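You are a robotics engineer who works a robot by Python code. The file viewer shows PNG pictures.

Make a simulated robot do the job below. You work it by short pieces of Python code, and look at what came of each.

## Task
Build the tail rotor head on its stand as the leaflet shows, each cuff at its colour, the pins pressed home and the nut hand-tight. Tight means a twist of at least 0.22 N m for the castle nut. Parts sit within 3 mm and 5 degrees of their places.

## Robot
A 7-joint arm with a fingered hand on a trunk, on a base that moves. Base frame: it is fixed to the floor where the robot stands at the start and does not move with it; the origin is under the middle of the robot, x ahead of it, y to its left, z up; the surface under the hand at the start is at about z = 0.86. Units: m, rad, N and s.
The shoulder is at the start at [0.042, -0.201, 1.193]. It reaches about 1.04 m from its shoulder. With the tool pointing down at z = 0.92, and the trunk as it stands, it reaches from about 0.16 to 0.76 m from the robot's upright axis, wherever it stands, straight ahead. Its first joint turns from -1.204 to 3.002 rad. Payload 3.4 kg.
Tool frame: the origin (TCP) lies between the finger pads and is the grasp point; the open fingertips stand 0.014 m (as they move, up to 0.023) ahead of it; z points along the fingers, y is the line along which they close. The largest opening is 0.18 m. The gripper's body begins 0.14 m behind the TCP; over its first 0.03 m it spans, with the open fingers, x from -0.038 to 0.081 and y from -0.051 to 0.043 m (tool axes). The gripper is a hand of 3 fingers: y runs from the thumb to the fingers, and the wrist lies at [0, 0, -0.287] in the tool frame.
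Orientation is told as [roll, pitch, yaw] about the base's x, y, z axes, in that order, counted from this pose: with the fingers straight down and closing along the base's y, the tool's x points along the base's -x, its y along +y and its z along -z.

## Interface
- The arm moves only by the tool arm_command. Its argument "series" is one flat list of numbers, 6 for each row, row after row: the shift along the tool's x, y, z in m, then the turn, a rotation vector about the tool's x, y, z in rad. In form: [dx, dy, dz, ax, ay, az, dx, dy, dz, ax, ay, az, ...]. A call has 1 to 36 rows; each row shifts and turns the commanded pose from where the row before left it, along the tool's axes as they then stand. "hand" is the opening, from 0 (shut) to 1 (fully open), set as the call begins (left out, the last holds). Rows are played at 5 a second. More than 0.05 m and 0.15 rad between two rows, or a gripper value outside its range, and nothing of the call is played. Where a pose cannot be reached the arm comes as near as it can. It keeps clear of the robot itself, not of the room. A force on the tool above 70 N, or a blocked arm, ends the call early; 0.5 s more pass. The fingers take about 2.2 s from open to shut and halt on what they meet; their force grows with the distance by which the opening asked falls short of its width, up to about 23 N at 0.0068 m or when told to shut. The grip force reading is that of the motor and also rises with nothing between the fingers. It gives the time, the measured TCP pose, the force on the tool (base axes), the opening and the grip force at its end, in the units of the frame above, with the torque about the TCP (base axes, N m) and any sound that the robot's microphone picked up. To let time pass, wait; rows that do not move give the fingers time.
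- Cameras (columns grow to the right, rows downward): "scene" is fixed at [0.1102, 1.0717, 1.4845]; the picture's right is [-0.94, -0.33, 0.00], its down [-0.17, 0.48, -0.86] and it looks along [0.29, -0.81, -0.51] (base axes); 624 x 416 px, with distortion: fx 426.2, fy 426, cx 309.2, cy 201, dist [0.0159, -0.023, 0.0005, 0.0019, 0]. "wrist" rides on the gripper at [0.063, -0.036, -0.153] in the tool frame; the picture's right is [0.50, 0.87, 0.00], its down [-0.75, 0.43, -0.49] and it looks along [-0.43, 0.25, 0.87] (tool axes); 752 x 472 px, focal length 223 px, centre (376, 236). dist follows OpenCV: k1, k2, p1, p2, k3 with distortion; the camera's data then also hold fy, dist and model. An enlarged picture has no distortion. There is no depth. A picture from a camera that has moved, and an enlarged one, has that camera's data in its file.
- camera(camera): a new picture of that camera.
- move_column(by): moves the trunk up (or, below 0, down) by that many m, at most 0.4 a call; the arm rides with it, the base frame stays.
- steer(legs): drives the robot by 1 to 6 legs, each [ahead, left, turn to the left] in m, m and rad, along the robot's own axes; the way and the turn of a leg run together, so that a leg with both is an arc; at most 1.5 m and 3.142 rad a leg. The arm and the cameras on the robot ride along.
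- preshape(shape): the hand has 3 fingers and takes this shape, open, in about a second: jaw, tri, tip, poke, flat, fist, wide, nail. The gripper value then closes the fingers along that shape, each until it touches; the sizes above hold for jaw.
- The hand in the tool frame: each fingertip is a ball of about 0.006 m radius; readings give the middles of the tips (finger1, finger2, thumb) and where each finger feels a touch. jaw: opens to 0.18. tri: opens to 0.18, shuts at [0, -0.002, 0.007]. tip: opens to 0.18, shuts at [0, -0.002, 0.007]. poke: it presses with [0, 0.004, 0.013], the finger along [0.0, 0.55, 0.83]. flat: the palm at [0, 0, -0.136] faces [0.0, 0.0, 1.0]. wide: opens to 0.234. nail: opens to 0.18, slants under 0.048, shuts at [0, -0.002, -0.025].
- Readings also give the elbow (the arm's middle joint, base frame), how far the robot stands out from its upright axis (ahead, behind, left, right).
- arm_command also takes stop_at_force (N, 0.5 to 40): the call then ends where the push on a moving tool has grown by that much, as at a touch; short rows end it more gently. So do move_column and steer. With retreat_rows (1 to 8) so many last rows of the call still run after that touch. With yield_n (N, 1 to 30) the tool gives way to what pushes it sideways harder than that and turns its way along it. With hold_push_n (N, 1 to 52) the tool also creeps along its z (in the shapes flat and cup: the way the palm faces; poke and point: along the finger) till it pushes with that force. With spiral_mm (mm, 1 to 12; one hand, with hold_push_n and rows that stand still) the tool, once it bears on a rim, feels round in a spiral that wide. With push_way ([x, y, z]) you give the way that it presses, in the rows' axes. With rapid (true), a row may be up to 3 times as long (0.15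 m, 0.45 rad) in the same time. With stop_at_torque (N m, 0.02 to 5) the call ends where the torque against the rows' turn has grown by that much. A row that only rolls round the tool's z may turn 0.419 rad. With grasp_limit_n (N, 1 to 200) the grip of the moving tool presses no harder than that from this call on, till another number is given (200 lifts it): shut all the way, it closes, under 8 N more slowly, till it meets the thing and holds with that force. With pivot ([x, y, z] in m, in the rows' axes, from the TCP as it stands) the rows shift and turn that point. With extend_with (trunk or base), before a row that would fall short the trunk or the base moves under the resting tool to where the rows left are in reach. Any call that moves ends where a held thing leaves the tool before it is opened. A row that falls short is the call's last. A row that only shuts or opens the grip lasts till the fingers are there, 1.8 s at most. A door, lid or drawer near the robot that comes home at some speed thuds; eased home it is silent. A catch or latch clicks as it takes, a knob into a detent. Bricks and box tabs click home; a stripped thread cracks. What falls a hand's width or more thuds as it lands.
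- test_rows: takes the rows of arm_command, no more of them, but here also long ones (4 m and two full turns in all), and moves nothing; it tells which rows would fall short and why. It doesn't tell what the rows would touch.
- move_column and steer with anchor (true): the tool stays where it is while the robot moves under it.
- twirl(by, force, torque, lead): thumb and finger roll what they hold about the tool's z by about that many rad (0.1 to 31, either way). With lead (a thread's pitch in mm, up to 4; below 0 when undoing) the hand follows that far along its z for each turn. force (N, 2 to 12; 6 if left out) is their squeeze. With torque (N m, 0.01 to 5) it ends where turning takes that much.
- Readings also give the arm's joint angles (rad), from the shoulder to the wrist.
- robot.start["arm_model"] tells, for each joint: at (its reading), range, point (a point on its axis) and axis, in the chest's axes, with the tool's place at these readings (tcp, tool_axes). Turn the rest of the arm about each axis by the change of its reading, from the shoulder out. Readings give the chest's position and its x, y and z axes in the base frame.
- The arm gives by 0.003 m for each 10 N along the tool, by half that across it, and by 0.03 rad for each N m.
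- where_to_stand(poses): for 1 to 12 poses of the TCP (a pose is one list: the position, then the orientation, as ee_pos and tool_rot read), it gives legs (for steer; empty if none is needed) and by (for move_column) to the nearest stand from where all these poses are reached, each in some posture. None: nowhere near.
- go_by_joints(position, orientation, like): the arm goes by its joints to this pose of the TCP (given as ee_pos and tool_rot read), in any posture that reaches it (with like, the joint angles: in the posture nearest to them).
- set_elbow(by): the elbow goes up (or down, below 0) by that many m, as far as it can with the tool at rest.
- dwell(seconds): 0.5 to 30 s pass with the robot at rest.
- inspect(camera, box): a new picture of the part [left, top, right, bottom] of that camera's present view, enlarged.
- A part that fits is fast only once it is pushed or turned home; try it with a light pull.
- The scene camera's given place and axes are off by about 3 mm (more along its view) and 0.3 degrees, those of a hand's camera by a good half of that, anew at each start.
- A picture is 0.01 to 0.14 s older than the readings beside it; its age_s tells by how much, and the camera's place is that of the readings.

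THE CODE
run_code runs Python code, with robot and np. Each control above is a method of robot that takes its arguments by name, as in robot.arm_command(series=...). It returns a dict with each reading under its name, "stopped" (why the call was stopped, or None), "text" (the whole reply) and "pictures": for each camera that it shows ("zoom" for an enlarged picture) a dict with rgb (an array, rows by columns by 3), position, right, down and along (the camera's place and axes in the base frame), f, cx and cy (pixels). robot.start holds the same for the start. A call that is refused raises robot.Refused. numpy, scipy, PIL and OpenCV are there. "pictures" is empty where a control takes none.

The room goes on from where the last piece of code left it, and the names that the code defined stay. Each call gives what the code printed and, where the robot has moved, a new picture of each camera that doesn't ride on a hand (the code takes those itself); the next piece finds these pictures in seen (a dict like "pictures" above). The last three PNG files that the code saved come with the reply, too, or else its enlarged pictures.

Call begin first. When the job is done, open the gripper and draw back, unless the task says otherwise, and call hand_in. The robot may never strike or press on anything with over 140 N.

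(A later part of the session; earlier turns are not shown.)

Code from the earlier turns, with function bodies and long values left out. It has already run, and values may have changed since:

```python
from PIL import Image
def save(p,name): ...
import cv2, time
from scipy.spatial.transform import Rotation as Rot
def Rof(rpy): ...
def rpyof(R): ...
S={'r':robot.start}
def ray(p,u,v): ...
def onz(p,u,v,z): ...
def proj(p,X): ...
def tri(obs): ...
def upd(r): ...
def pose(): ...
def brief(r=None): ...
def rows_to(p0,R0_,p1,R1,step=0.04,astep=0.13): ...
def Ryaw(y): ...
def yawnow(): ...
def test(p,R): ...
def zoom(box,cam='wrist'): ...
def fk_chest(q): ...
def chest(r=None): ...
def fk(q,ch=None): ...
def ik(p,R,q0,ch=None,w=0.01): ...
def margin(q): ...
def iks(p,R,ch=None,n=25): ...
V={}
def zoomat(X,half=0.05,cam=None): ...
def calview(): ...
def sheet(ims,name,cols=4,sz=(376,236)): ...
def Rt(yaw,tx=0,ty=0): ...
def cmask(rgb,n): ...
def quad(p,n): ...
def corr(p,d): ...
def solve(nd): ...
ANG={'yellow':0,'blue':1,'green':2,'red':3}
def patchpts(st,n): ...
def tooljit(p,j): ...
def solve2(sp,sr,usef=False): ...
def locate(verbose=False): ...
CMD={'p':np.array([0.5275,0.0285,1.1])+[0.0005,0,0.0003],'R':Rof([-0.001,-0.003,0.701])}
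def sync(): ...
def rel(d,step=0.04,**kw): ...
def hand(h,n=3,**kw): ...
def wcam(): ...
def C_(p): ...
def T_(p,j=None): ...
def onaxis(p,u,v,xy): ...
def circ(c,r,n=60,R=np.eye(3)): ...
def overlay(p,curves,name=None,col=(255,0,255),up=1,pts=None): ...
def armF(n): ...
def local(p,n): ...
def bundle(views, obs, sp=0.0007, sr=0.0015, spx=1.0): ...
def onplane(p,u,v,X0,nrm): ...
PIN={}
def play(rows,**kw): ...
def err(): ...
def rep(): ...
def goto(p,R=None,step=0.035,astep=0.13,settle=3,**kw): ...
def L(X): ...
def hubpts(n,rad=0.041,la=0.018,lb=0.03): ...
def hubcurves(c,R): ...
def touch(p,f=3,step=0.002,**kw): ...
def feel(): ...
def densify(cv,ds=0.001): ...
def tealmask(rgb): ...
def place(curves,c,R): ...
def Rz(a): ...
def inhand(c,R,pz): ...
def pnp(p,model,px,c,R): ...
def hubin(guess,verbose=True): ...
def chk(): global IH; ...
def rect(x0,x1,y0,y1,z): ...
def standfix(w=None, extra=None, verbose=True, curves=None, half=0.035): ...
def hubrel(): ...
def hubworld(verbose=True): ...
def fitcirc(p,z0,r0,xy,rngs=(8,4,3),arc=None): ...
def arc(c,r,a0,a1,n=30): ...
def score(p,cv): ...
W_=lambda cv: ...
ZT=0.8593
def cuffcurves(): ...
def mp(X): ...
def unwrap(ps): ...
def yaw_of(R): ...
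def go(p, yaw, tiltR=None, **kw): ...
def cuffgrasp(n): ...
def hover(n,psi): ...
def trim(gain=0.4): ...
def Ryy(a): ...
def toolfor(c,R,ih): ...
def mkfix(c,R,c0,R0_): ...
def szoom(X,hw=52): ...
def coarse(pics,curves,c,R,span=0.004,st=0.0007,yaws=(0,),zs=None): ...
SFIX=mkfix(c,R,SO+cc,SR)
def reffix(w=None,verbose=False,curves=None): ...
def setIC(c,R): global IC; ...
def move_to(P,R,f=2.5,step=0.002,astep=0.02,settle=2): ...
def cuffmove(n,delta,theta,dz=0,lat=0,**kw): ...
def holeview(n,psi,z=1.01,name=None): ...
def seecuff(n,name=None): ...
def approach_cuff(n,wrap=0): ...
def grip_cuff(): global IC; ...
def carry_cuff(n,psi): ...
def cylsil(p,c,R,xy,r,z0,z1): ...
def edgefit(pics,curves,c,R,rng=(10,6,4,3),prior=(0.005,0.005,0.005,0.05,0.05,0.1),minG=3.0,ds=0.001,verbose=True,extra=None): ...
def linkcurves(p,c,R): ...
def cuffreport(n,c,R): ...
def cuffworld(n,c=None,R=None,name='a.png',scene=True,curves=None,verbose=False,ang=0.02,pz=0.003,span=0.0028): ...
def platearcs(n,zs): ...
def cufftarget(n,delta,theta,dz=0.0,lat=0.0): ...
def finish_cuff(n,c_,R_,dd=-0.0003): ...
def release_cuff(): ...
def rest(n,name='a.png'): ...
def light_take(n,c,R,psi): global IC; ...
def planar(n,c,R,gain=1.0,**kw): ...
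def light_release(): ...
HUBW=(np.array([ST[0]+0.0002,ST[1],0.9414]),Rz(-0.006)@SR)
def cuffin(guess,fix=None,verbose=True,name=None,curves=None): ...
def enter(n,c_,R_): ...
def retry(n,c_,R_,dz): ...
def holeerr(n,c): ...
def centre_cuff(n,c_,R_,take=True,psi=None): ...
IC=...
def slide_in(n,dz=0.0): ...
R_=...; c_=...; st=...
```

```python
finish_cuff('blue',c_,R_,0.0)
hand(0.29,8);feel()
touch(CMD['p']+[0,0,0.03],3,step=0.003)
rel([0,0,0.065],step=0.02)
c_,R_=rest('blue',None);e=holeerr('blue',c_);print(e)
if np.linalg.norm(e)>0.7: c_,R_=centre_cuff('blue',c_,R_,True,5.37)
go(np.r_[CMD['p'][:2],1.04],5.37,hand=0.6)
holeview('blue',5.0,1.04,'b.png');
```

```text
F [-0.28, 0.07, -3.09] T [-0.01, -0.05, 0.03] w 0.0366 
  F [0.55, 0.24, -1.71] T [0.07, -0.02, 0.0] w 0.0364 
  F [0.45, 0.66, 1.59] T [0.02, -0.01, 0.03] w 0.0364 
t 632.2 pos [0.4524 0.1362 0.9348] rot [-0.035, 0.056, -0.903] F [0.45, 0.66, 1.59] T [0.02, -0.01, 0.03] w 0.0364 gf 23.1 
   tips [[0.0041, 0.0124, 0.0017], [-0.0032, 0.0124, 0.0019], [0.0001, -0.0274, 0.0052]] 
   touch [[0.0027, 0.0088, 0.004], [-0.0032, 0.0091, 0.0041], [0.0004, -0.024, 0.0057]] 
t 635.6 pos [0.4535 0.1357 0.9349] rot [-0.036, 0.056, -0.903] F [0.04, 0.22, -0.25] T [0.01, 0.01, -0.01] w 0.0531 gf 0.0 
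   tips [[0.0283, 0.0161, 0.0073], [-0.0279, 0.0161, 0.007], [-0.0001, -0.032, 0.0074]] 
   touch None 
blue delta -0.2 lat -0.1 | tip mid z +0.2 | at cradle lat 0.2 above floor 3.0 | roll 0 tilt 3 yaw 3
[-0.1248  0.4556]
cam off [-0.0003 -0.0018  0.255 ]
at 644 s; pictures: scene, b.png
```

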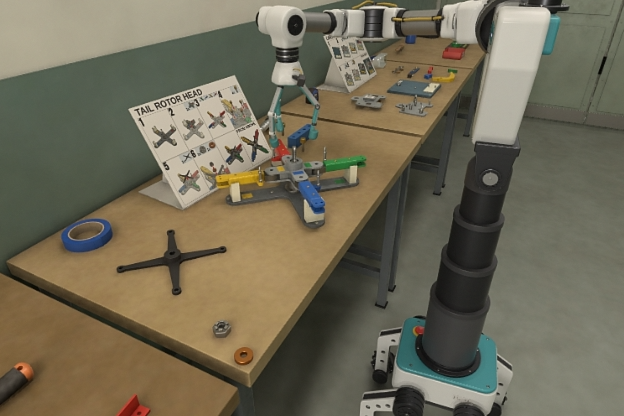

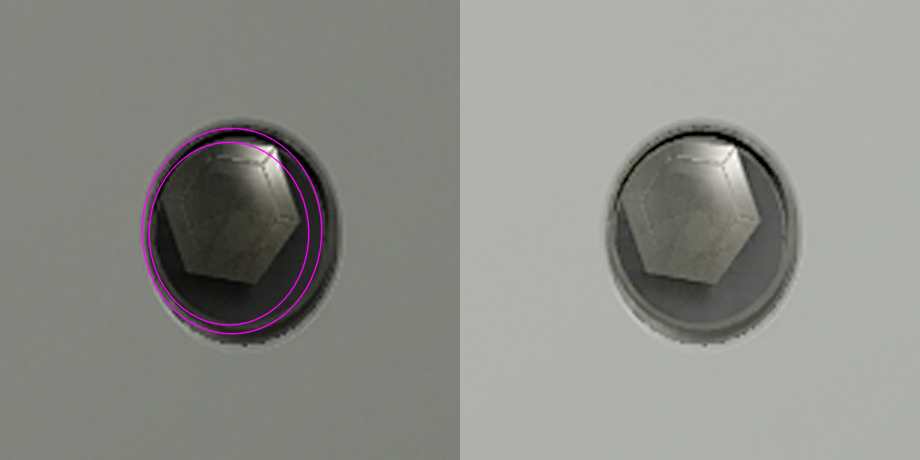

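```python
go([0.48,-0.1,1.1],2.229,hand=0.6)
r=upd(robot.steer(legs=[[0.055,-0.055,0]]));print(r['robot x, y, heading'],r['stopped'])
upd(robot.dwell(seconds=1.5));sync()
for k,X in PIN.items(): print(k,test([X[0],X[1],0.905],2.229)[:120])
X=PIN['p1'];go([X[0]-0.03,X[1]-0.02,1.02],2.229,hand=0.25);trim()
go([X[0],X[1],0.96],2.229);trim();rep()
V['pn1']=T_(zoomat([X[0],X[1],0.885],0.02));save(V['pn1'],'a.png')
s=SFIX(szoom([X[0],X[1],0.885]));V['pns']=s
Image.fromarray(cv2.resize(s['rgb'][107:307,212:412],None,fx=4,fy=4,interpolation=cv2.INTER_CUBIC)).save('b.png')
```

```text
[0.0663, 0.0014, -0.001] None
p1 every row is in reach
fingertips at the last pose, as now bent (base frame): [[0.614, -0.295, 0.901], [0.551, -0.212, 0.
p2 every row is in reach
fingertips at the last pose, as now bent (base frame): [[0.758, -0.33, 0.902], [0.694, -0.247, 0.9
p3 every row is in reach
fingertips at the last pose, as now bent (base frame): [[0.741, -0.412, 0.903], [0.677, -0.33, 0.9
p4 every row is in reach
fingertips at the last pose, as now bent (base frame): [[0.656, -0.56, 0.904], [0.593, -0.478, 0.9
cmd/meas differ [ 0.1  9.9  1.7 -2.8  0.4 -6. ]
cmd/meas differ [ -1.5  28.9   4.5 -17.6   1.5   2.9]
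657.9 [ -0.9  17.3   2.7 -10.6   0.9   1.8] [0.0715, 0.0062, 1.3381] [0.0083, 0.0016, 1.0] [0.0643, 0.0033, 0.003] [1.269, 0.876, -1.342, 1.571, -1.78, 1.569, 0.012]
at 658 s; pictures: scene, a.png, b.png
```

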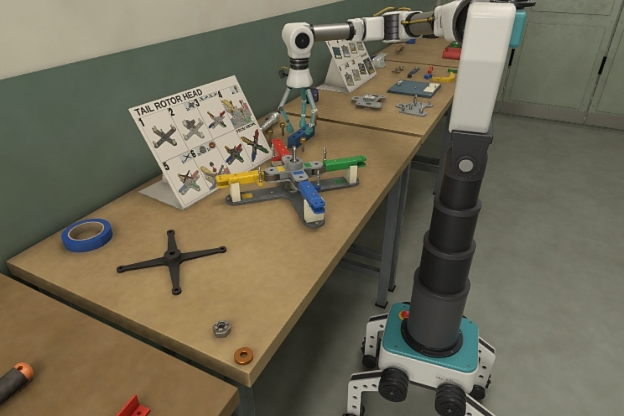

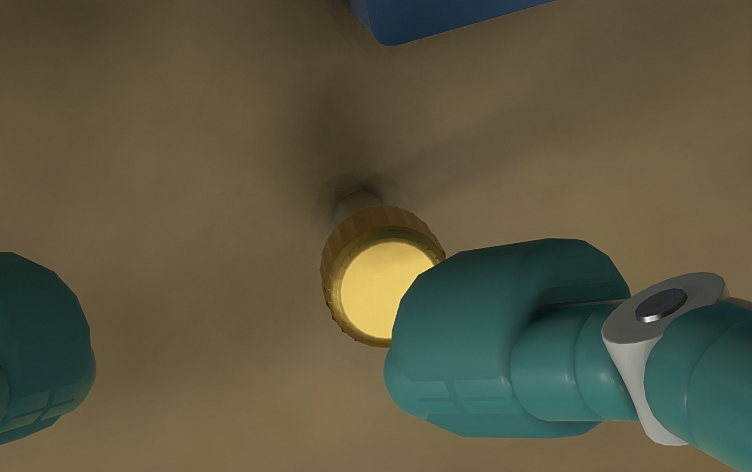

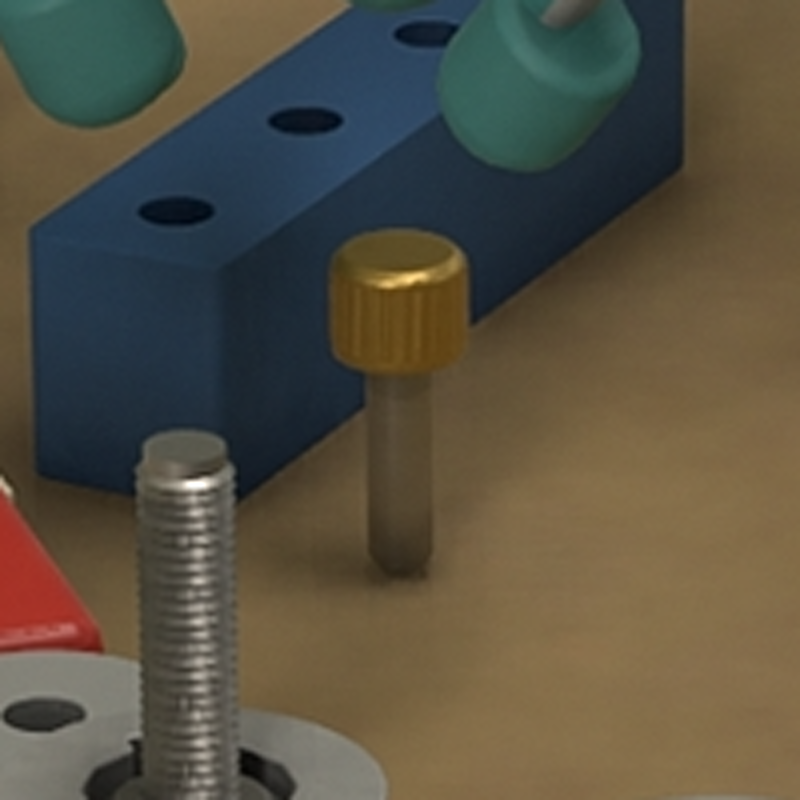

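```python
for k in range(10):
    upd(robot.dwell(seconds=0.5));r=S['r'];print(r['t'],r['ee_pos'],r['tool_rot'],r['chest position'],r['chest axes'][2],r['robot x, y, heading'],r['force'])
play([[0]*6]*3);rep();print(CMD['p'])
```

```text
658.4 [0.6041, -0.2448, 0.9616] [0.004, 0.003, 2.231] [0.0708, -0.014, 1.3382] [0.0084, -0.0109, 0.9999] [0.0636, 0.0014, 0.001] [0.1, -0.7, 0.4]
658.9 [0.6053, -0.2341, 0.9637] [0.009, 0.009, 2.231] [0.0694, 0.0007, 1.3386] [0.0081, -0.0005, 1.0] [0.062, 0.0037, -0.003] [-0.1, 0.4, -0.5]
659.4 [0.6053, -0.2382, 0.9619] [0.007, 0.007, 2.231] [0.0698, -0.0068, 1.3387] [0.0084, -0.0066, 0.9999] [0.062, 0.0033, -0.003] [0.4, -1.0, -0.6]
660.0 [0.6046, -0.2396, 0.9618] [0.009, 0.008, 2.229] [0.0701, -0.0052, 1.339] [0.0082, -0.0046, 1.0] [0.061, 0.003, 0.001] [-0.2, -0.6, 0.9]
660.5 [0.6049, -0.2355, 0.9617] [0.011, 0.01, 2.231] [0.0688, -0.0023, 1.3394] [0.0083, -0.0042, 1.0] [0.0603, 0.0017, -0.001] [-0.3, -0.1, -0.4]
661.0 [0.6045, -0.2384, 0.9632] [0.009, 0.008, 2.229] [0.0703, -0.0054, 1.3398] [0.0083, -0.0049, 1.0] [0.0639, 0.0034, -0.002] [-0.4, 0.0, -0.3]
661.5 [0.6049, -0.2371, 0.9628] [0.011, 0.01, 2.229] [0.0703, -0.0053, 1.3398] [0.0083, -0.0049, 1.0] [0.0639, 0.0035, -0.002] [0.1, 0.9, 0.4]
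662.0 [0.6049, -0.2369, 0.9629] [0.009, 0.01, 2.231] [0.0703, -0.0052, 1.3398] [0.0083, -0.0049, 1.0] [0.0639, 0.0036, -0.002] [0.0, -0.1, -0.1]
662.5 [0.6049, -0.2368, 0.9629] [0.009, 0.01, 2.231] [0.0703, -0.0051, 1.3398] [0.0083, -0.0048, 1.0] [0.0639, 0.0036, -0.002] [0.0, 0.1, -0.2]
663.0 [0.6049, -0.2369, 0.9629] [0.009, 0.01, 2.231] [0.0703, -0.005, 1.3398] [0.0083, -0.0047, 1.0] [0.0639, 0.0036, -0.002] [0.4, -0.4, -0.4]
663.7 [ 0.1  7.6  1.1 -7.6  2.  -1.2] [0.0703, -0.005, 1.3398] [0.0083, -0.0047, 1.0] [0.0639, 0.0036, -0.002] [1.267, 0.88, -1.342, 1.569, -1.78, 1.567, 0.009]
[ 0.6048 -0.2446  0.9618]
at 664 s; pictures: scene
```

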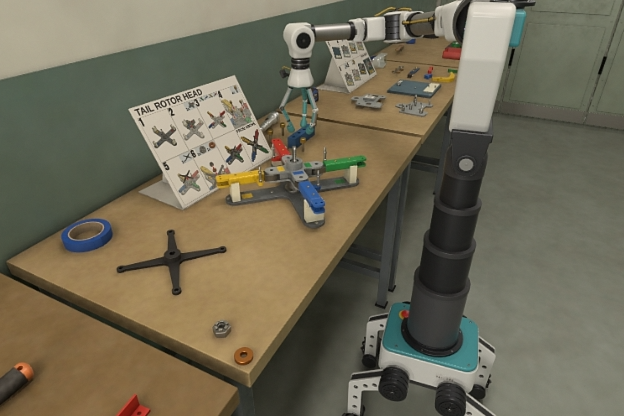

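```python
def calm(maxn=16):
    last=[np.r_[S['r']['ee_pos'],S['r']['chest position']]]
    for k in range(maxn):
        upd(robot.dwell(seconds=0.5));last.append(np.r_[S['r']['ee_pos'],S['r']['chest position']])
        if np.abs(last[-1]-last[-2]).max()<0.0004 and (k==0 or np.abs(last[-1]-last[-3]).max()<0.0006): break
    if k>3: print('calm after',k+1)
def trim(gain=0.4):
    calm();e=err()/1000
    if np.linalg.norm(e[:3])>0.005: gain=0.9;print('big offset',(e*1000).round(1))
    CMD['p']=CMD['p']+gain*e[:3];CMD['R']=Rot.from_rotvec(gain*e[3:]).as_matrix()@CMD['R']
sync()
X=PIN['p1'];obs=[]
PH=0.049
def pincurves(p,c,R):
    # origin: centre of the head's top
    return cylsil(p,c,R,(0,0),0.0102,-0.003,-0.0135)+cylsil(p,c,R,(0,0),0.0048,-0.028,-0.045)
for k,(dx,dy,z_,yw) in enumerate([(0,0,0.95,2.229),(-0.04,0.03,0.95,0.9),(0.03,0.04,0.96,3.6)]):
    go([X[0]+dx,X[1]+dy,z_],yw,hand=0.4,step=0.02);trim();rep()
    obs.append(T_(zoomat([X[0],X[1],0.89],0.02)))
sheet([p['rgb'] for p in obs]+[SFIX(szoom([X[0],X[1],0.885]))['rgb']],'a.png',2,(752,472))
```

```text
665.8 [ 0.8 -1.1 -0.8  0.2 -2.2  0.6] [0.0703, -0.0053, 1.3398] [0.0082, -0.0049, 1.0] [0.0639, 0.0036, -0.002] [1.241, 0.916, -1.339, 1.552, -1.778, 1.527, -0.042]
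669.7 [ 0.4 -0.2 -0.5  1.5  1.9  0.6] [0.0701, -0.0051, 1.3397] [0.0081, -0.0047, 1.0] [0.0639, 0.0036, -0.002] [1.178, 0.922, -1.281, 1.7, -1.812, 1.573, 1.412]
676.4 [ 0.5 -0.  -0.2  4.   1.3  0.1] [0.0694, -0.0045, 1.3361] [0.0088, -0.0045, 1.0] [0.0639, 0.0036, -0.002] [1.325, 0.796, -1.403, 1.45, -1.742, 1.534, -1.388]
at 676 s; pictures: scene, a.png
```

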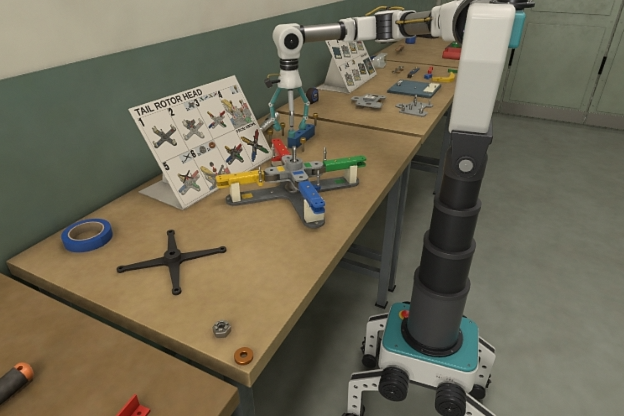

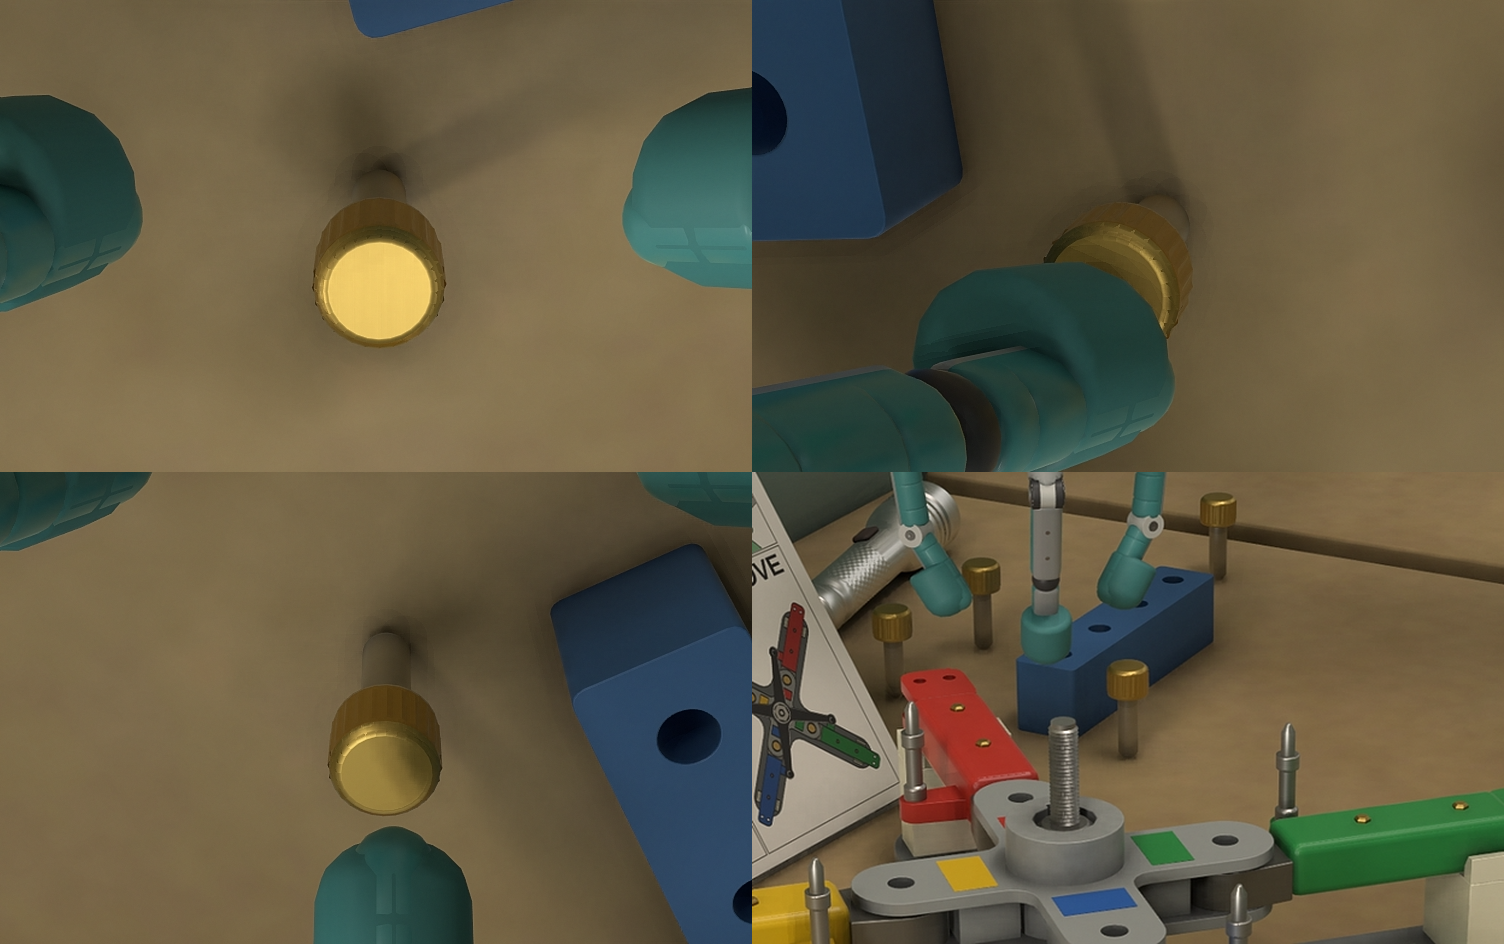

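```python
Xp,e=tri([(obs[0],379,290),(obs[2],385,303)]);print(Xp,e)
def camarc(p,c,R,z,r,half=1.5,far=False):
    cam=R.T@(p['position']-c);a=np.arctan2(cam[1],cam[0])+(np.pi if far else 0);return arc([0,0,z],r,a-half,a+half,24)
def pincurves(p,c,R,shank=True):
    cam=R.T@(p['position']-c);tn=np.hypot(*cam[:2])/cam[2]
    zs=-0.0152-0.009/tn
    out=cylsil(p,c,R,(0,0),0.010,-0.003,-0.014)+[camarc(p,c,R,-0.0146,0.010),camarc(p,c,R,-0.0012,0.0096,1.3,True)]
    if shank: out+=cylsil(p,c,R,(0,0),0.0047,zs,-0.047)+[camarc(p,c,R,-0.0472,0.0046,1.2)]
    return out
PINC=[circ([0,0,0],0.008,40)]
cP=np.r_[Xp[:2],ZT+0.049];I3=np.eye(3)
ims=[]
for p in (obs[0],obs[2],V['pns']):
    c,R=edgefit(p,PINC,cP,I3,rng=(8,5,3),prior=(0.003,0.003,0.0001,1e-4,1e-4,1e-4),extra=pincurves,ds=0.0005);print(c)
    up=3 if p is not V['pns'] else 6
    im=overlay(p,place(PINC+pincurves(p,c,R),c,R),up=up);u=(proj(p,c-[0,0,0.02])[0]*up).astype(int);ims.append(im[u[1]-350:u[1]+350,u[0]-250:u[0]+250])
Image.fromarray(np.hstack(ims)).save('a.png')
```

```text
[ 0.6058 -0.2564  0.9095] [0.16, 0.16]
edgefit n 199 inl 119 med 0.55 dx [-0.7  0.2  0.  -0.  -0.  -0. ]
[ 0.605  -0.2561  0.9083]
edgefit n 233 inl 124 med 0.95 dx [ 0.2 -0.2  0.   0.  -0.   0. ]
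[ 0.6059 -0.2565  0.9083]
edgefit n 352 inl 293 med 0.48 dx [ 1.6 -4.2  0.  -0.   0.   0. ]
[ 0.6074 -0.2605  0.9083]
at 676 s; pictures: a.png
```

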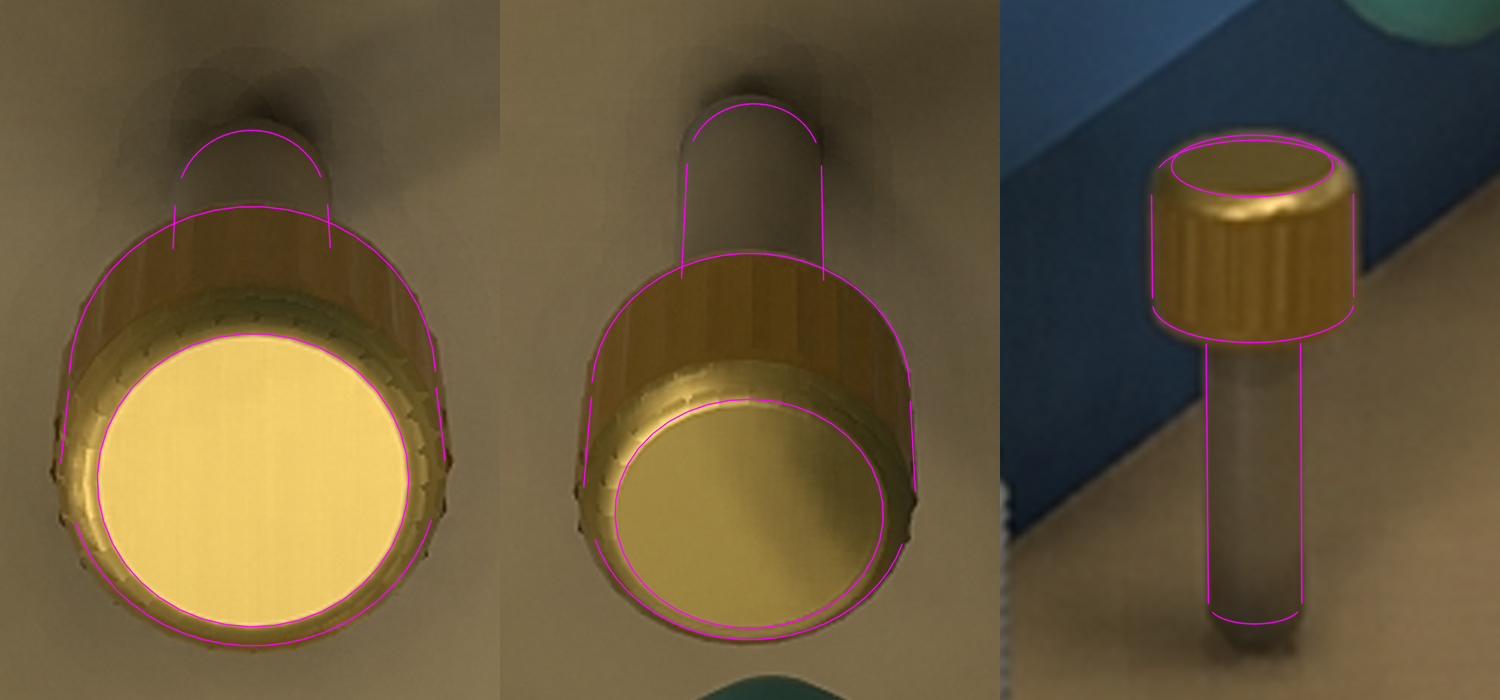

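```python
PL=0.0505
def pincurves(p,c,R,shank=True,zmin=-0.0478):
    cam=R.T@(p['position']-c);tn=np.hypot(*cam[:2])/cam[2]
    zs=-0.0158-0.009/tn
    out=cylsil(p,c,R,(0,0),0.0103,-0.003,-0.0145)+[camarc(p,c,R,-0.0151,0.0102),camarc(p,c,R,-0.0013,0.0098,1.3,True)]
    if shank and zs>zmin+0.002: out+=cylsil(p,c,R,(0,0),0.0049,zs,zmin)
    if shank and zmin<-0.047: out+=[camarc(p,c,R,-0.0482,0.0048,1.2)]
    return out
def seepin(X,name=None):
    p=T_(zoomat([X[0],X[1],0.895],0.02));c=np.r_[X[:2],ZT+PL]
    c,R=coarse(p,PINC+pincurves(p,c,I3,False),c,I3,span=0.006,st=0.0005,zs=[0])
    c,R=edgefit(p,PINC,c,I3,rng=(6,4,3),prior=(0.003,0.003,0.0001,1e-4,1e-4,1e-4),extra=lambda p,c,R:pincurves(p,c,R,False),ds=0.0005,verbose=False)
    if name: overlay(p,place(PINC+pincurves(p,c,R),c,R),name)
    print('pin',c);return c
def approach_pin(k,psi):
    X=PIN[k].copy();go([X[0],X[1],1.04],psi,hand=0.26,step=0.025);trim();E=[]
    for z_ in (0.975,0.955,0.945,0.938):
        go([X[0],X[1],z_],psi,step=0.015);trim(0.3);E.append(seepin(X,'a.png'));X=np.mean(E,0)
    PIN[k]=X
    go([X[0],X[1],0.932],psi,step=0.005);trim(0.2)
    st=move_to([X[0],X[1],ZT+PL+0.001],Ryaw(psi),step=0.002,f=2);calm();feel()
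    save(zoomat(X,0.03),'b.png')
approach_pin('p1',2.229)
```

```text
pin [ 0.6073 -0.2571  0.9097]
pin [ 0.6055 -0.2569  0.9098]
pin [ 0.6055 -0.2563  0.9098]
pin [ 0.6061 -0.2559  0.9098]
  F [-0.03, 0.14, -0.17] T [-0.01, 0.01, 0.02] w 0.0457 
t 695.8 pos [ 0.607  -0.2563  0.9105] rot [-0.001, -0.002, 2.228] F [-0.01, -0.12, -0.26] T [0.04, 0.01, 0.0] w 0.0457 gf 0.0 
   tips [[0.0246, 0.0149, 0.0071], [-0.0247, 0.0151, 0.0067], [-0.0008, -0.0298, 0.0077]] 
   touch None
at 696 s; pictures: scene, a.png, b.png
```

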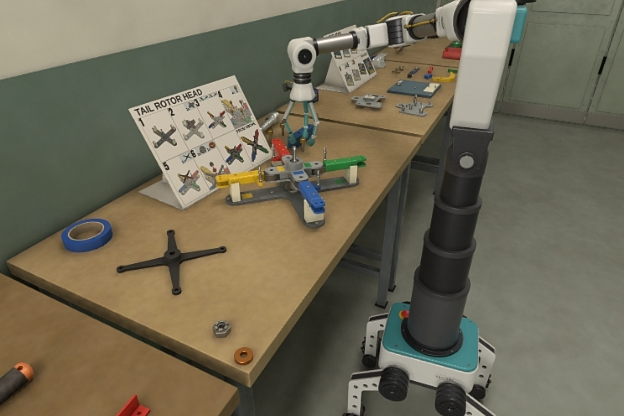

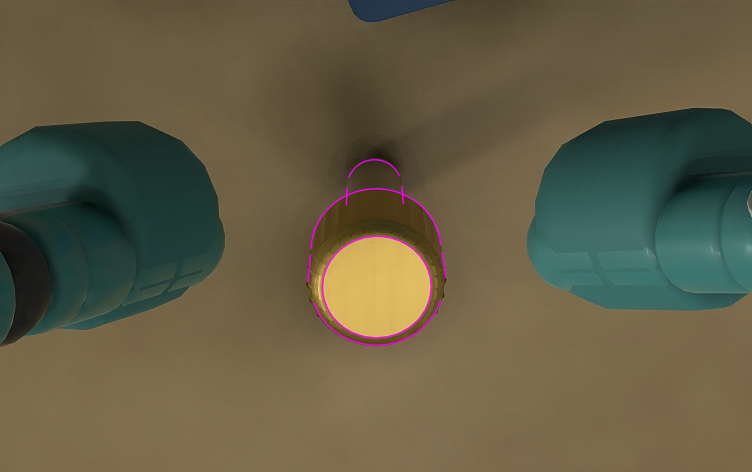

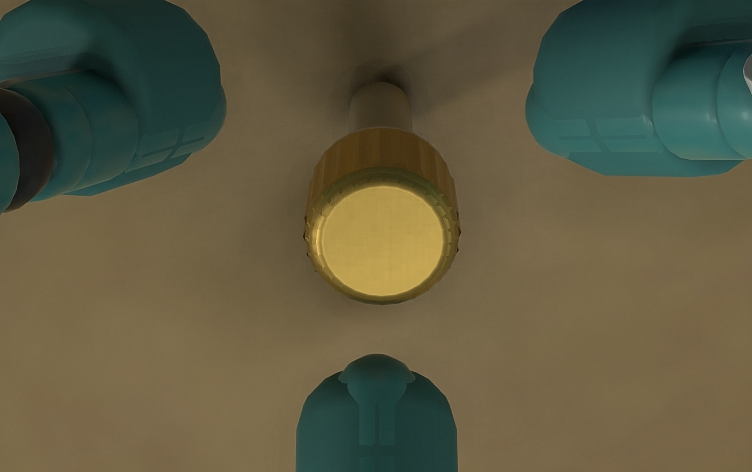

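```python
def pinfit(c,R,fix=None,name=None,scene=True,zmin=-0.0478,w=None,ang=0.08,quiet=False):
    w=w or wcam();p=T_(zoomat(c+R@[0,0,-0.02],0.02,w))
    if fix: p=fix(p)
    ex=lambda p,c,R:pincurves(p,c,R,True,zmin)
    c,R=coarse(p,PINC+pincurves(p,c,R,False),c,R,span=0.004,st=0.0005,zs=[-0.001,0,0.001])
    c,R=edgefit(p,PINC,c,R,rng=(14,10,7,4,3),prior=(0.003,0.003,0.0015,ang,ang,1e-4),extra=ex,ds=0.0005,verbose=False,minG=2)
    s=SFIX(szoom(c+R@[0,0,-0.02]))
    if scene: c,R=edgefit([p,s,s],PINC,c,R,rng=(5,4,3,2),prior=(0.003,0.003,0.002,ang,ang,1e-4),extra=ex,ds=0.0005,verbose=False,minG=2)
    if not quiet: print('pin top',c,'tilt',(R[:2,2]*1000).round(0),'tip',c-R[:,2]*PL)
    if name:
        ims=[]
        for q,up in ((p,2),(s,6)):
            u=(proj(q,c-[0,0,0.02])[0]*up).astype(int);sl=np.s_[max(0,u[1]-350):max(0,u[1]-350)+700,max(0,u[0]-220):max(0,u[0]-220)+440]
            ims+=[overlay(q,place(PINC+ex(q,c,R),c,R),up=up)[sl],overlay(q,[],up=up)[sl]]
        Image.fromarray(np.hstack(ims)).save(name)
    return c,R
def grip_pin():
    hand(0.17,3);hand(0.135,3);feel()
    hand(0.0,8,grasp_limit_n=7);feel()
    rel([0,0,0.02],step=0.004);calm();feel()
grip_pin()
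cP,RP=pinfit(PIN['p1']+[0,0,0.02],I3,name='a.png',scene=False)
```

```text
t 698.6 pos [ 0.6071 -0.2562  0.9109] rot [-0.001, -0.002, 2.228] F [0.08, 0.12, 0.12] T [0.0, -0.01, 0.0] w 0.0239 gf 1.5 
   tips [[0.013, 0.0088, 0.0063], [-0.0138, 0.0072, 0.0053], [-0.0002, -0.0169, 0.0065]] 
   touch [[0.0077, 0.0045, 0.006], None, [0.0009, -0.0107, 0.0061]] 
t 700.8 pos [ 0.6071 -0.2564  0.9104] rot [-0.001, 0.0, 2.228] F [0.03, -0.1, 0.12] T [-0.01, 0.0, 0.01] w 0.0218 gf 7.1 
   tips [[0.0124, 0.0062, 0.0062], [-0.0119, 0.0064, 0.0057], [0.0004, -0.0147, 0.0055]] 
   touch [[0.0094, 0.0035, 0.0059], [-0.0075, 0.0049, 0.0056], [0.0004, -0.0111, 0.0064]] 
t 703.4 pos [ 0.6081 -0.2574  0.9304] rot [-0.001, -0.002, 2.228] F [0.14, 0.28, -0.69] T [-0.02, 0.02, 0.01] w 0.0218 gf 6.5 
   tips [[0.0124, 0.0066, 0.006], [-0.012, 0.0056, 0.0066], [0.0004, -0.0147, 0.0055]] 
   touch [[0.0085, 0.0035, 0.0058], [-0.0079, 0.0035, 0.0061], [-0.0004, -0.0108, 0.0071]] 
pin top [ 0.6076 -0.255   0.9287] tilt [ 0. -6.] tip [ 0.6076 -0.2547  0.8782]
at 703 s; pictures: scene, a.png
```

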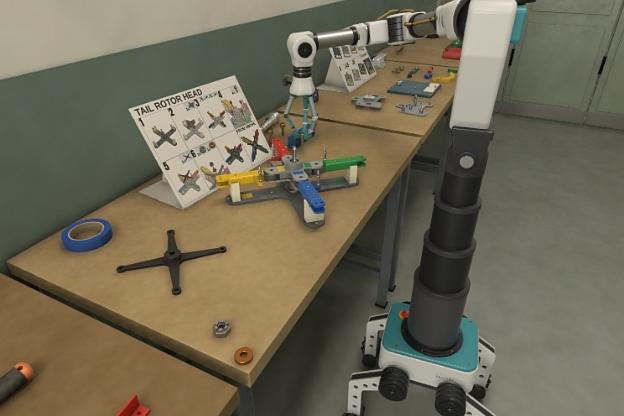

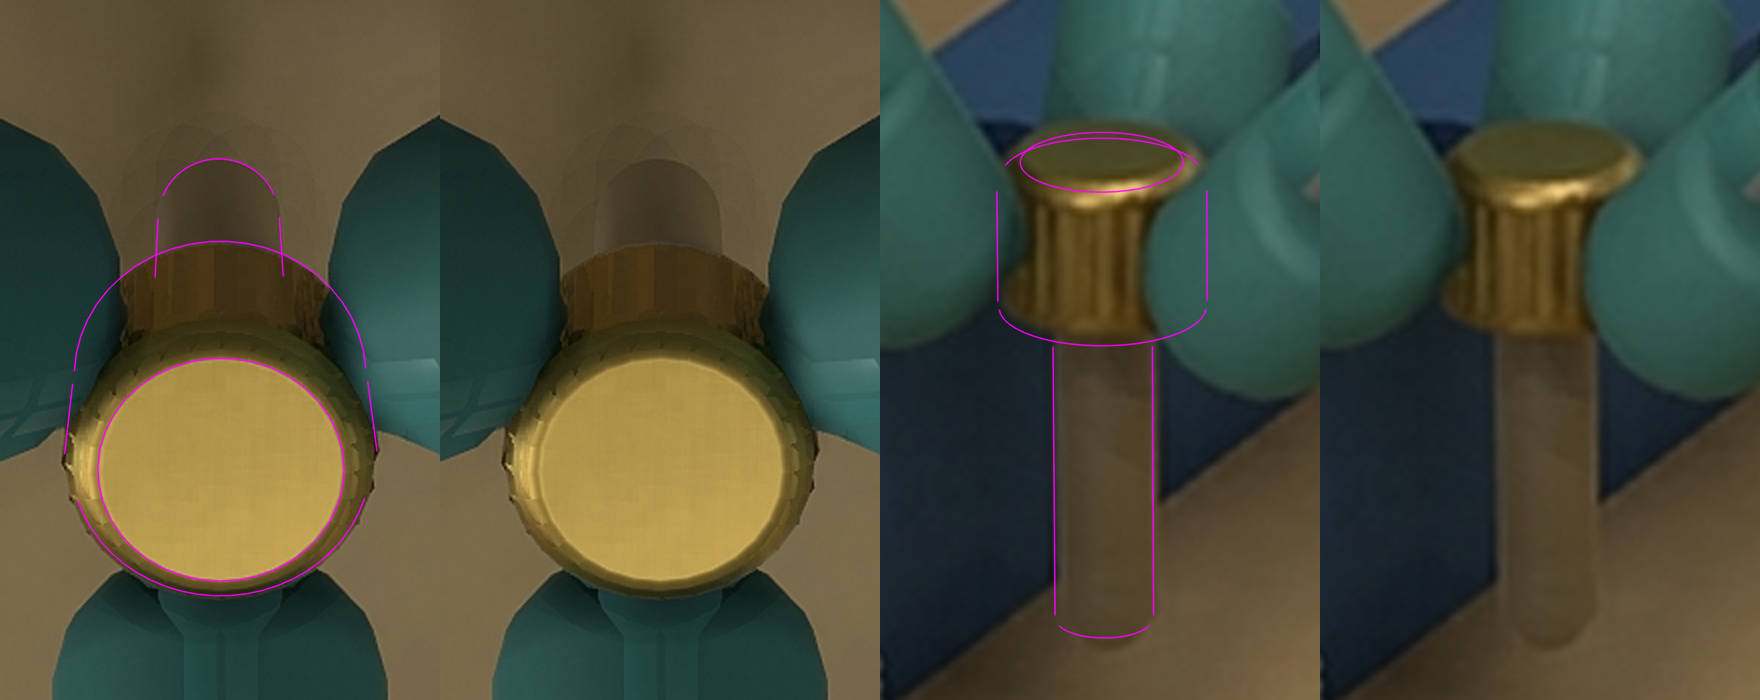

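```python
def holeW(n): return HUBW[0]+HUBW[1]@(Rz(ANG[n]*np.pi/2)@[0.0681,0,0])
def carry_pin(n,psi,cP,RP):
    global IP
    IP=(np.array([0,0,0.001]),CMD['R'].T@RP)
    Hh=holeW(n)
    goto([CMD['p'][0],CMD['p'][1],1.06],step=0.015)
    go([Hh[0],Hh[1],1.06],psi,step=0.015,astep=0.08);trim()
    goto([Hh[0],Hh[1],1.0],step=0.008);trim(0.3);feel()
def pinworld(n,name='a.png',scene=True,zmin=-0.0478):
    global IP
    w=wcam();fix,_=reffix(w)
    c,R=pinfit(CMD['p']+CMD['R']@IP[0],CMD['R']@IP[1],fix,name,scene,zmin,w,quiet=True)
    IP=inhand(c,R,(CMD['p'],CMD['R']));tip=c-R[:,2]*PL
    print(n,'tip off hole (mm)',((tip-holeW(n))*1000).round(1),'top off',((c-holeW(n))*1000).round(1),'tilt',(R[:2,2]*1000).round(0))
    return c,R
def pinalign(n,c,R,h,**kw):
    ax=np.cross(R[:,2],[0,0,1]);dR=Rot.from_rotvec(ax).as_matrix()
    if np.linalg.norm(ax)<0.012: dR=np.eye(3)
    tip=c-R[:,2]*PL
    return move_to(holeW(n)+[0,0,h]+dR@(CMD['p']-tip),dR@CMD['R'],**kw)
carry_pin('yellow',2.229,cP,RP)
cP,RP=pinworld('yellow',scene=False,name=None);cP,RP=pinworld('yellow')
```

```text
t 715.8 pos [0.5809 0.0689 0.9998] rot [-0.001, -0.002, 2.228] F [0.09, -0.17, -0.38] T [0.02, 0.03, -0.04] w 0.0218 gf 7.0 
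   tips [[0.0119, 0.0065, 0.0063], [-0.012, 0.0056, 0.0066], [0.0004, -0.0147, 0.0055]] 
   touch [[0.009, 0.0038, 0.0061], [-0.0084, 0.0033, 0.006], [-0.0005, -0.0108, 0.0061]] 
yellow tip off hole (mm) [ 1.2 -0.9  7.3] top off [ 1.1  0.3 57.7] tilt [-2. 23.]
yellow tip off hole (mm) [ 1.8 -1.1  8.9] top off [ 1.9  0.  59.4] tilt [ 3. 22.]
at 716 s; pictures: scene, a.png
```

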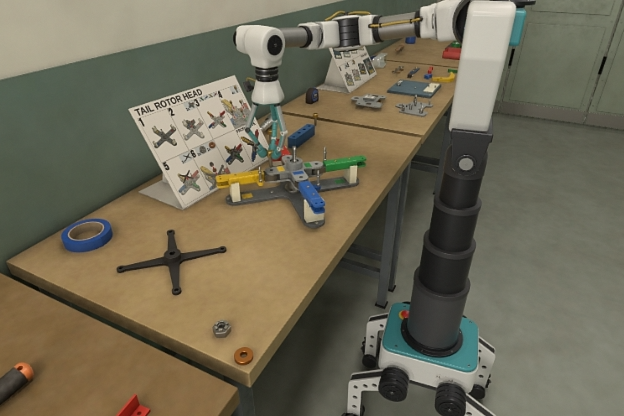

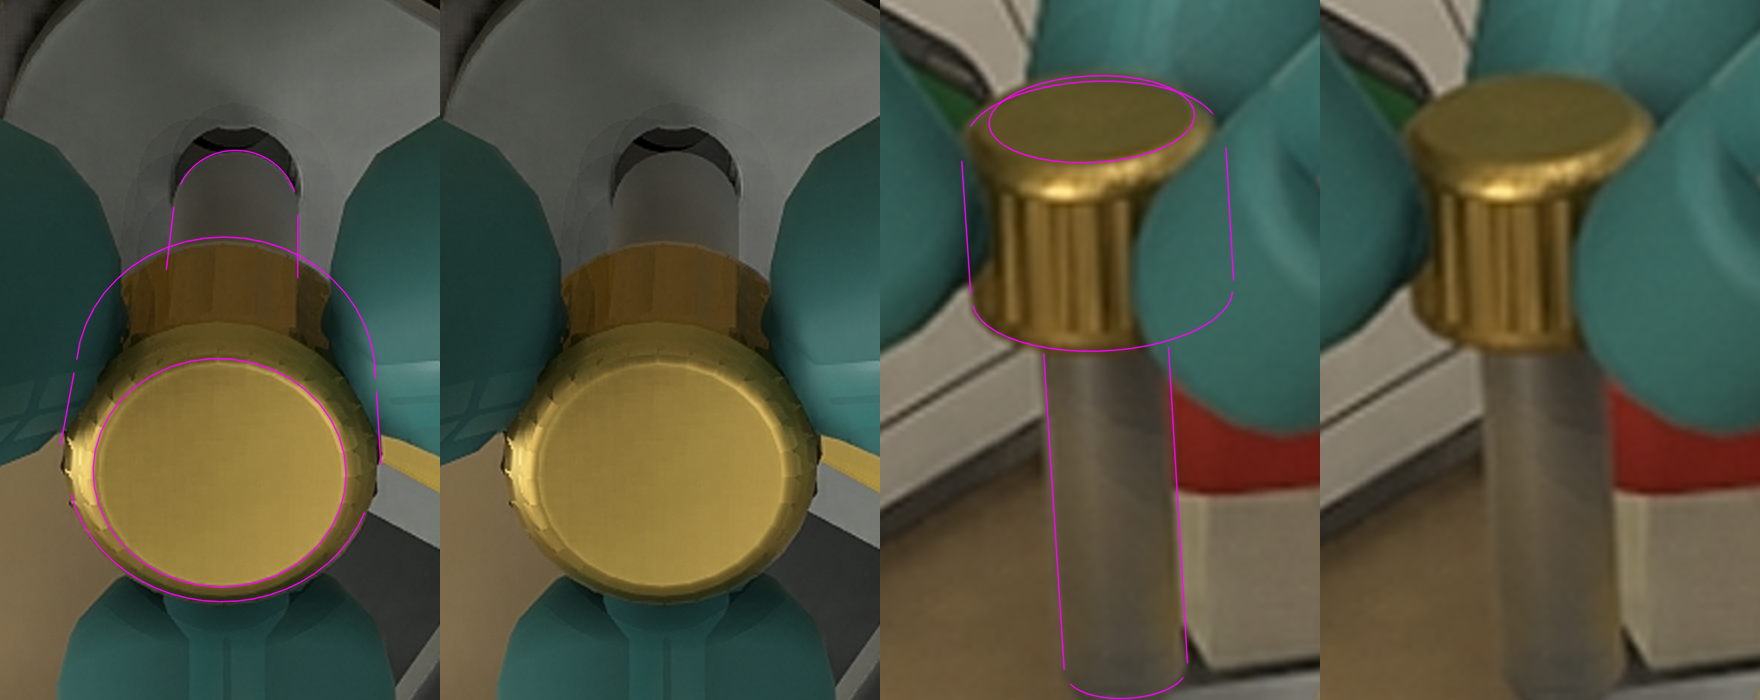

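```python
pinalign('yellow',cP,RP,0.003,step=0.002)
cP,RP=pinworld('yellow',scene=False,name=None);cP,RP=pinworld('yellow',name=None)
pinalign('yellow',cP,RP,0.001,step=0.001)
z0=CMD['p'][2]
st=move_to(CMD['p']+[0,0,-0.032],CMD['R'],step=0.0015,f=4);print('went',z0-CMD['p'][2]);feel()
cP,RP=pinworld('yellow',zmin=-0.02)
```

```text
F [0.08, 0.19, -0.8] T [0.03, 0.02, 0.0] w 0.0218 
yellow tip off hole (mm) [-0.3  0.3  1.7] top off [-0.6  0.3 52.2] tilt [-5. -1.]
yellow tip off hole (mm) [0.3 0.  3.1] top off [ 0.1  0.1 53.6] tilt [-4.  1.]
  F [0.15, 0.09, -0.39] T [-0.03, -0.03, 0.02] w 0.0218 
STOPPED: stopped in row 13: the force on the tool changed by as much as was asked; the commanded pose now lies on the row's line, as far along as the tool got
  F [0.19, -0.45, -3.25] T [-0.01, -0.02, -0.01] w 0.0207 STOP
went 0.013892002191651875
t 722.7 pos [0.5799 0.0693 0.9781] rot [-0.015, -0.017, 2.229] F [0.19, -0.45, -3.25] T [-0.01, -0.02, -0.01] w 0.0207 gf 7.0 
   tips [[0.0119, 0.0065, 0.0063], [-0.012, 0.0056, 0.0066], [0.0004, -0.0147, 0.0055]] 
   touch [[0.009, 0.0041, 0.0057], [-0.0081, 0.0034, 0.0057], [0.0002, -0.0112, 0.006]] 
yellow tip off hole (mm) [ -1.6  -0.4 -15.9] top off [ 0.1  0.3 34.5] tilt [32. 13.]
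at 723 s; pictures: scene, a.png
```

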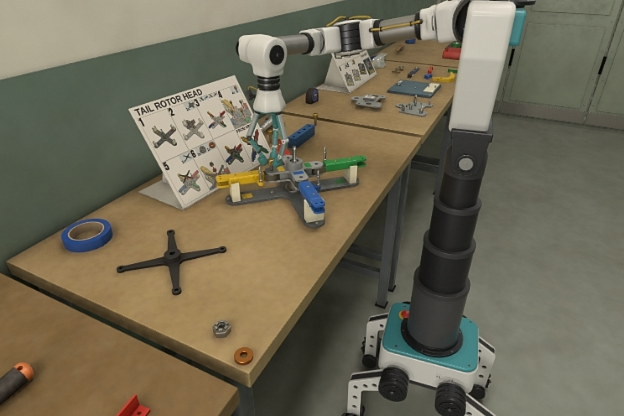

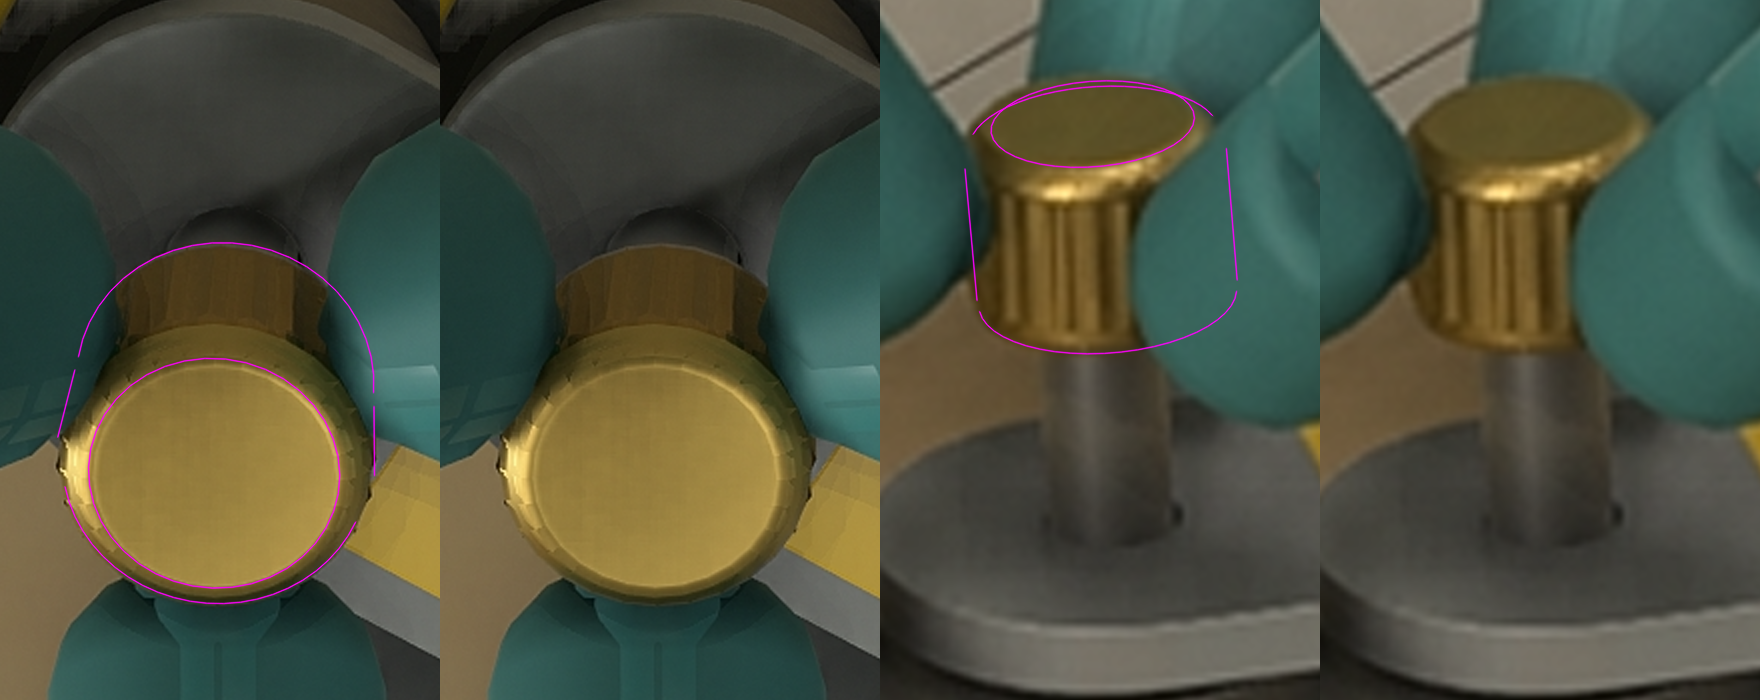

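```python
hand(0.0,4,grasp_limit_n=15);feel()
for k in range(8):
    st=move_to(CMD['p']+[0,0,-0.002],CMD['R'],step=0.001,f=10);print('   z',S['r']['ee_pos'][2],CMD['p'][2].round(4),S['r']['fingertips'],S['r']['text'].count('heard'))
    if st or S['r']['mean force'][2]>12: break
cP,RP=pinworld('yellow',zmin=-0.02)
```

```text
t 723.6 pos [0.5799 0.0694 0.9782] rot [-0.015, -0.017, 2.229] F [0.01, -0.22, -3.26] T [0.02, 0.0, -0.01] w 0.0203 gf 15.0 
   tips [[0.0119, 0.0065, 0.0063], [-0.0108, 0.0062, 0.0063], [0.0004, -0.0147, 0.0055]] 
   touch [[0.0091, 0.0038, 0.0061], [-0.0077, 0.004, 0.0065], [0.0005, -0.0112, 0.0065]] 
  F [0.5, -0.39, 2.81] T [-0.01, -0.05, 0.0] w 0.0203 
   z 0.975 0.9761 [[0.0119, 0.0065, 0.0063], [-0.0108, 0.0062, 0.0063], [0.0004, -0.0147, 0.0055]] 0
  F [0.31, -0.84, 2.24] T [0.02, -0.02, 0.02] w 0.0212 
   z 0.9726 0.9741 [[0.0119, 0.0065, 0.0063], [-0.0111, 0.0046, 0.0061], [0.0004, -0.0147, 0.0055]] 0
  F [0.03, 0.34, 3.61] T [-0.04, -0.02, 0.0] w 0.0212 
   z 0.9717 0.9721 [[0.0119, 0.0065, 0.0063], [-0.0111, 0.0046, 0.0061], [0.0004, -0.0147, 0.0055]] 0
  F [-0.27, 0.1, 5.07] T [0.0, 0.02, 0.01] w 0.0212 
   z 0.9709 0.9701 [[0.0119, 0.0065, 0.0063], [-0.0111, 0.0046, 0.0061], [0.0004, -0.0147, 0.0055]] 0
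  F [0.03, 0.34, 7.15] T [0.03, -0.01, -0.01] w 0.0212 
   z 0.9702 0.9681 [[0.0119, 0.0065, 0.0063], [-0.0111, 0.0046, 0.0061], [0.0004, -0.0147, 0.0055]] 0
  F [-0.52, -0.14, 9.07] T [-0.01, 0.03, 0.01] w 0.0212 
   z 0.9693 0.9661 [[0.0119, 0.0065, 0.0063], [-0.0111, 0.0046, 0.0061], [0.0004, -0.0147, 0.0055]] 0
  F [-0.03, -0.34, 7.51] T [0.01, 0.02, -0.01] w 0.0212 
   z 0.9672 0.9641 [[0.0119, 0.0065, 0.0063], [-0.0111, 0.0046, 0.0061], [0.0004, -0.0147, 0.0055]] 0
  F [-0.5, -0.49, 7.78] T [-0.03, -0.02, 0.03] w 0.0216 
   z 0.9642 0.9621 [[0.0115, 0.0054, 0.0051], [-0.0115, 0.006, 0.0061], [0.0, -0.014, 0.0048]] 0
yellow tip off hole (mm) [ -1.5  -1.1 -27.1] top off [ 0.2 -0.  23.4] tilt [32. 22.]
at 737 s; pictures: scene, a.png
```

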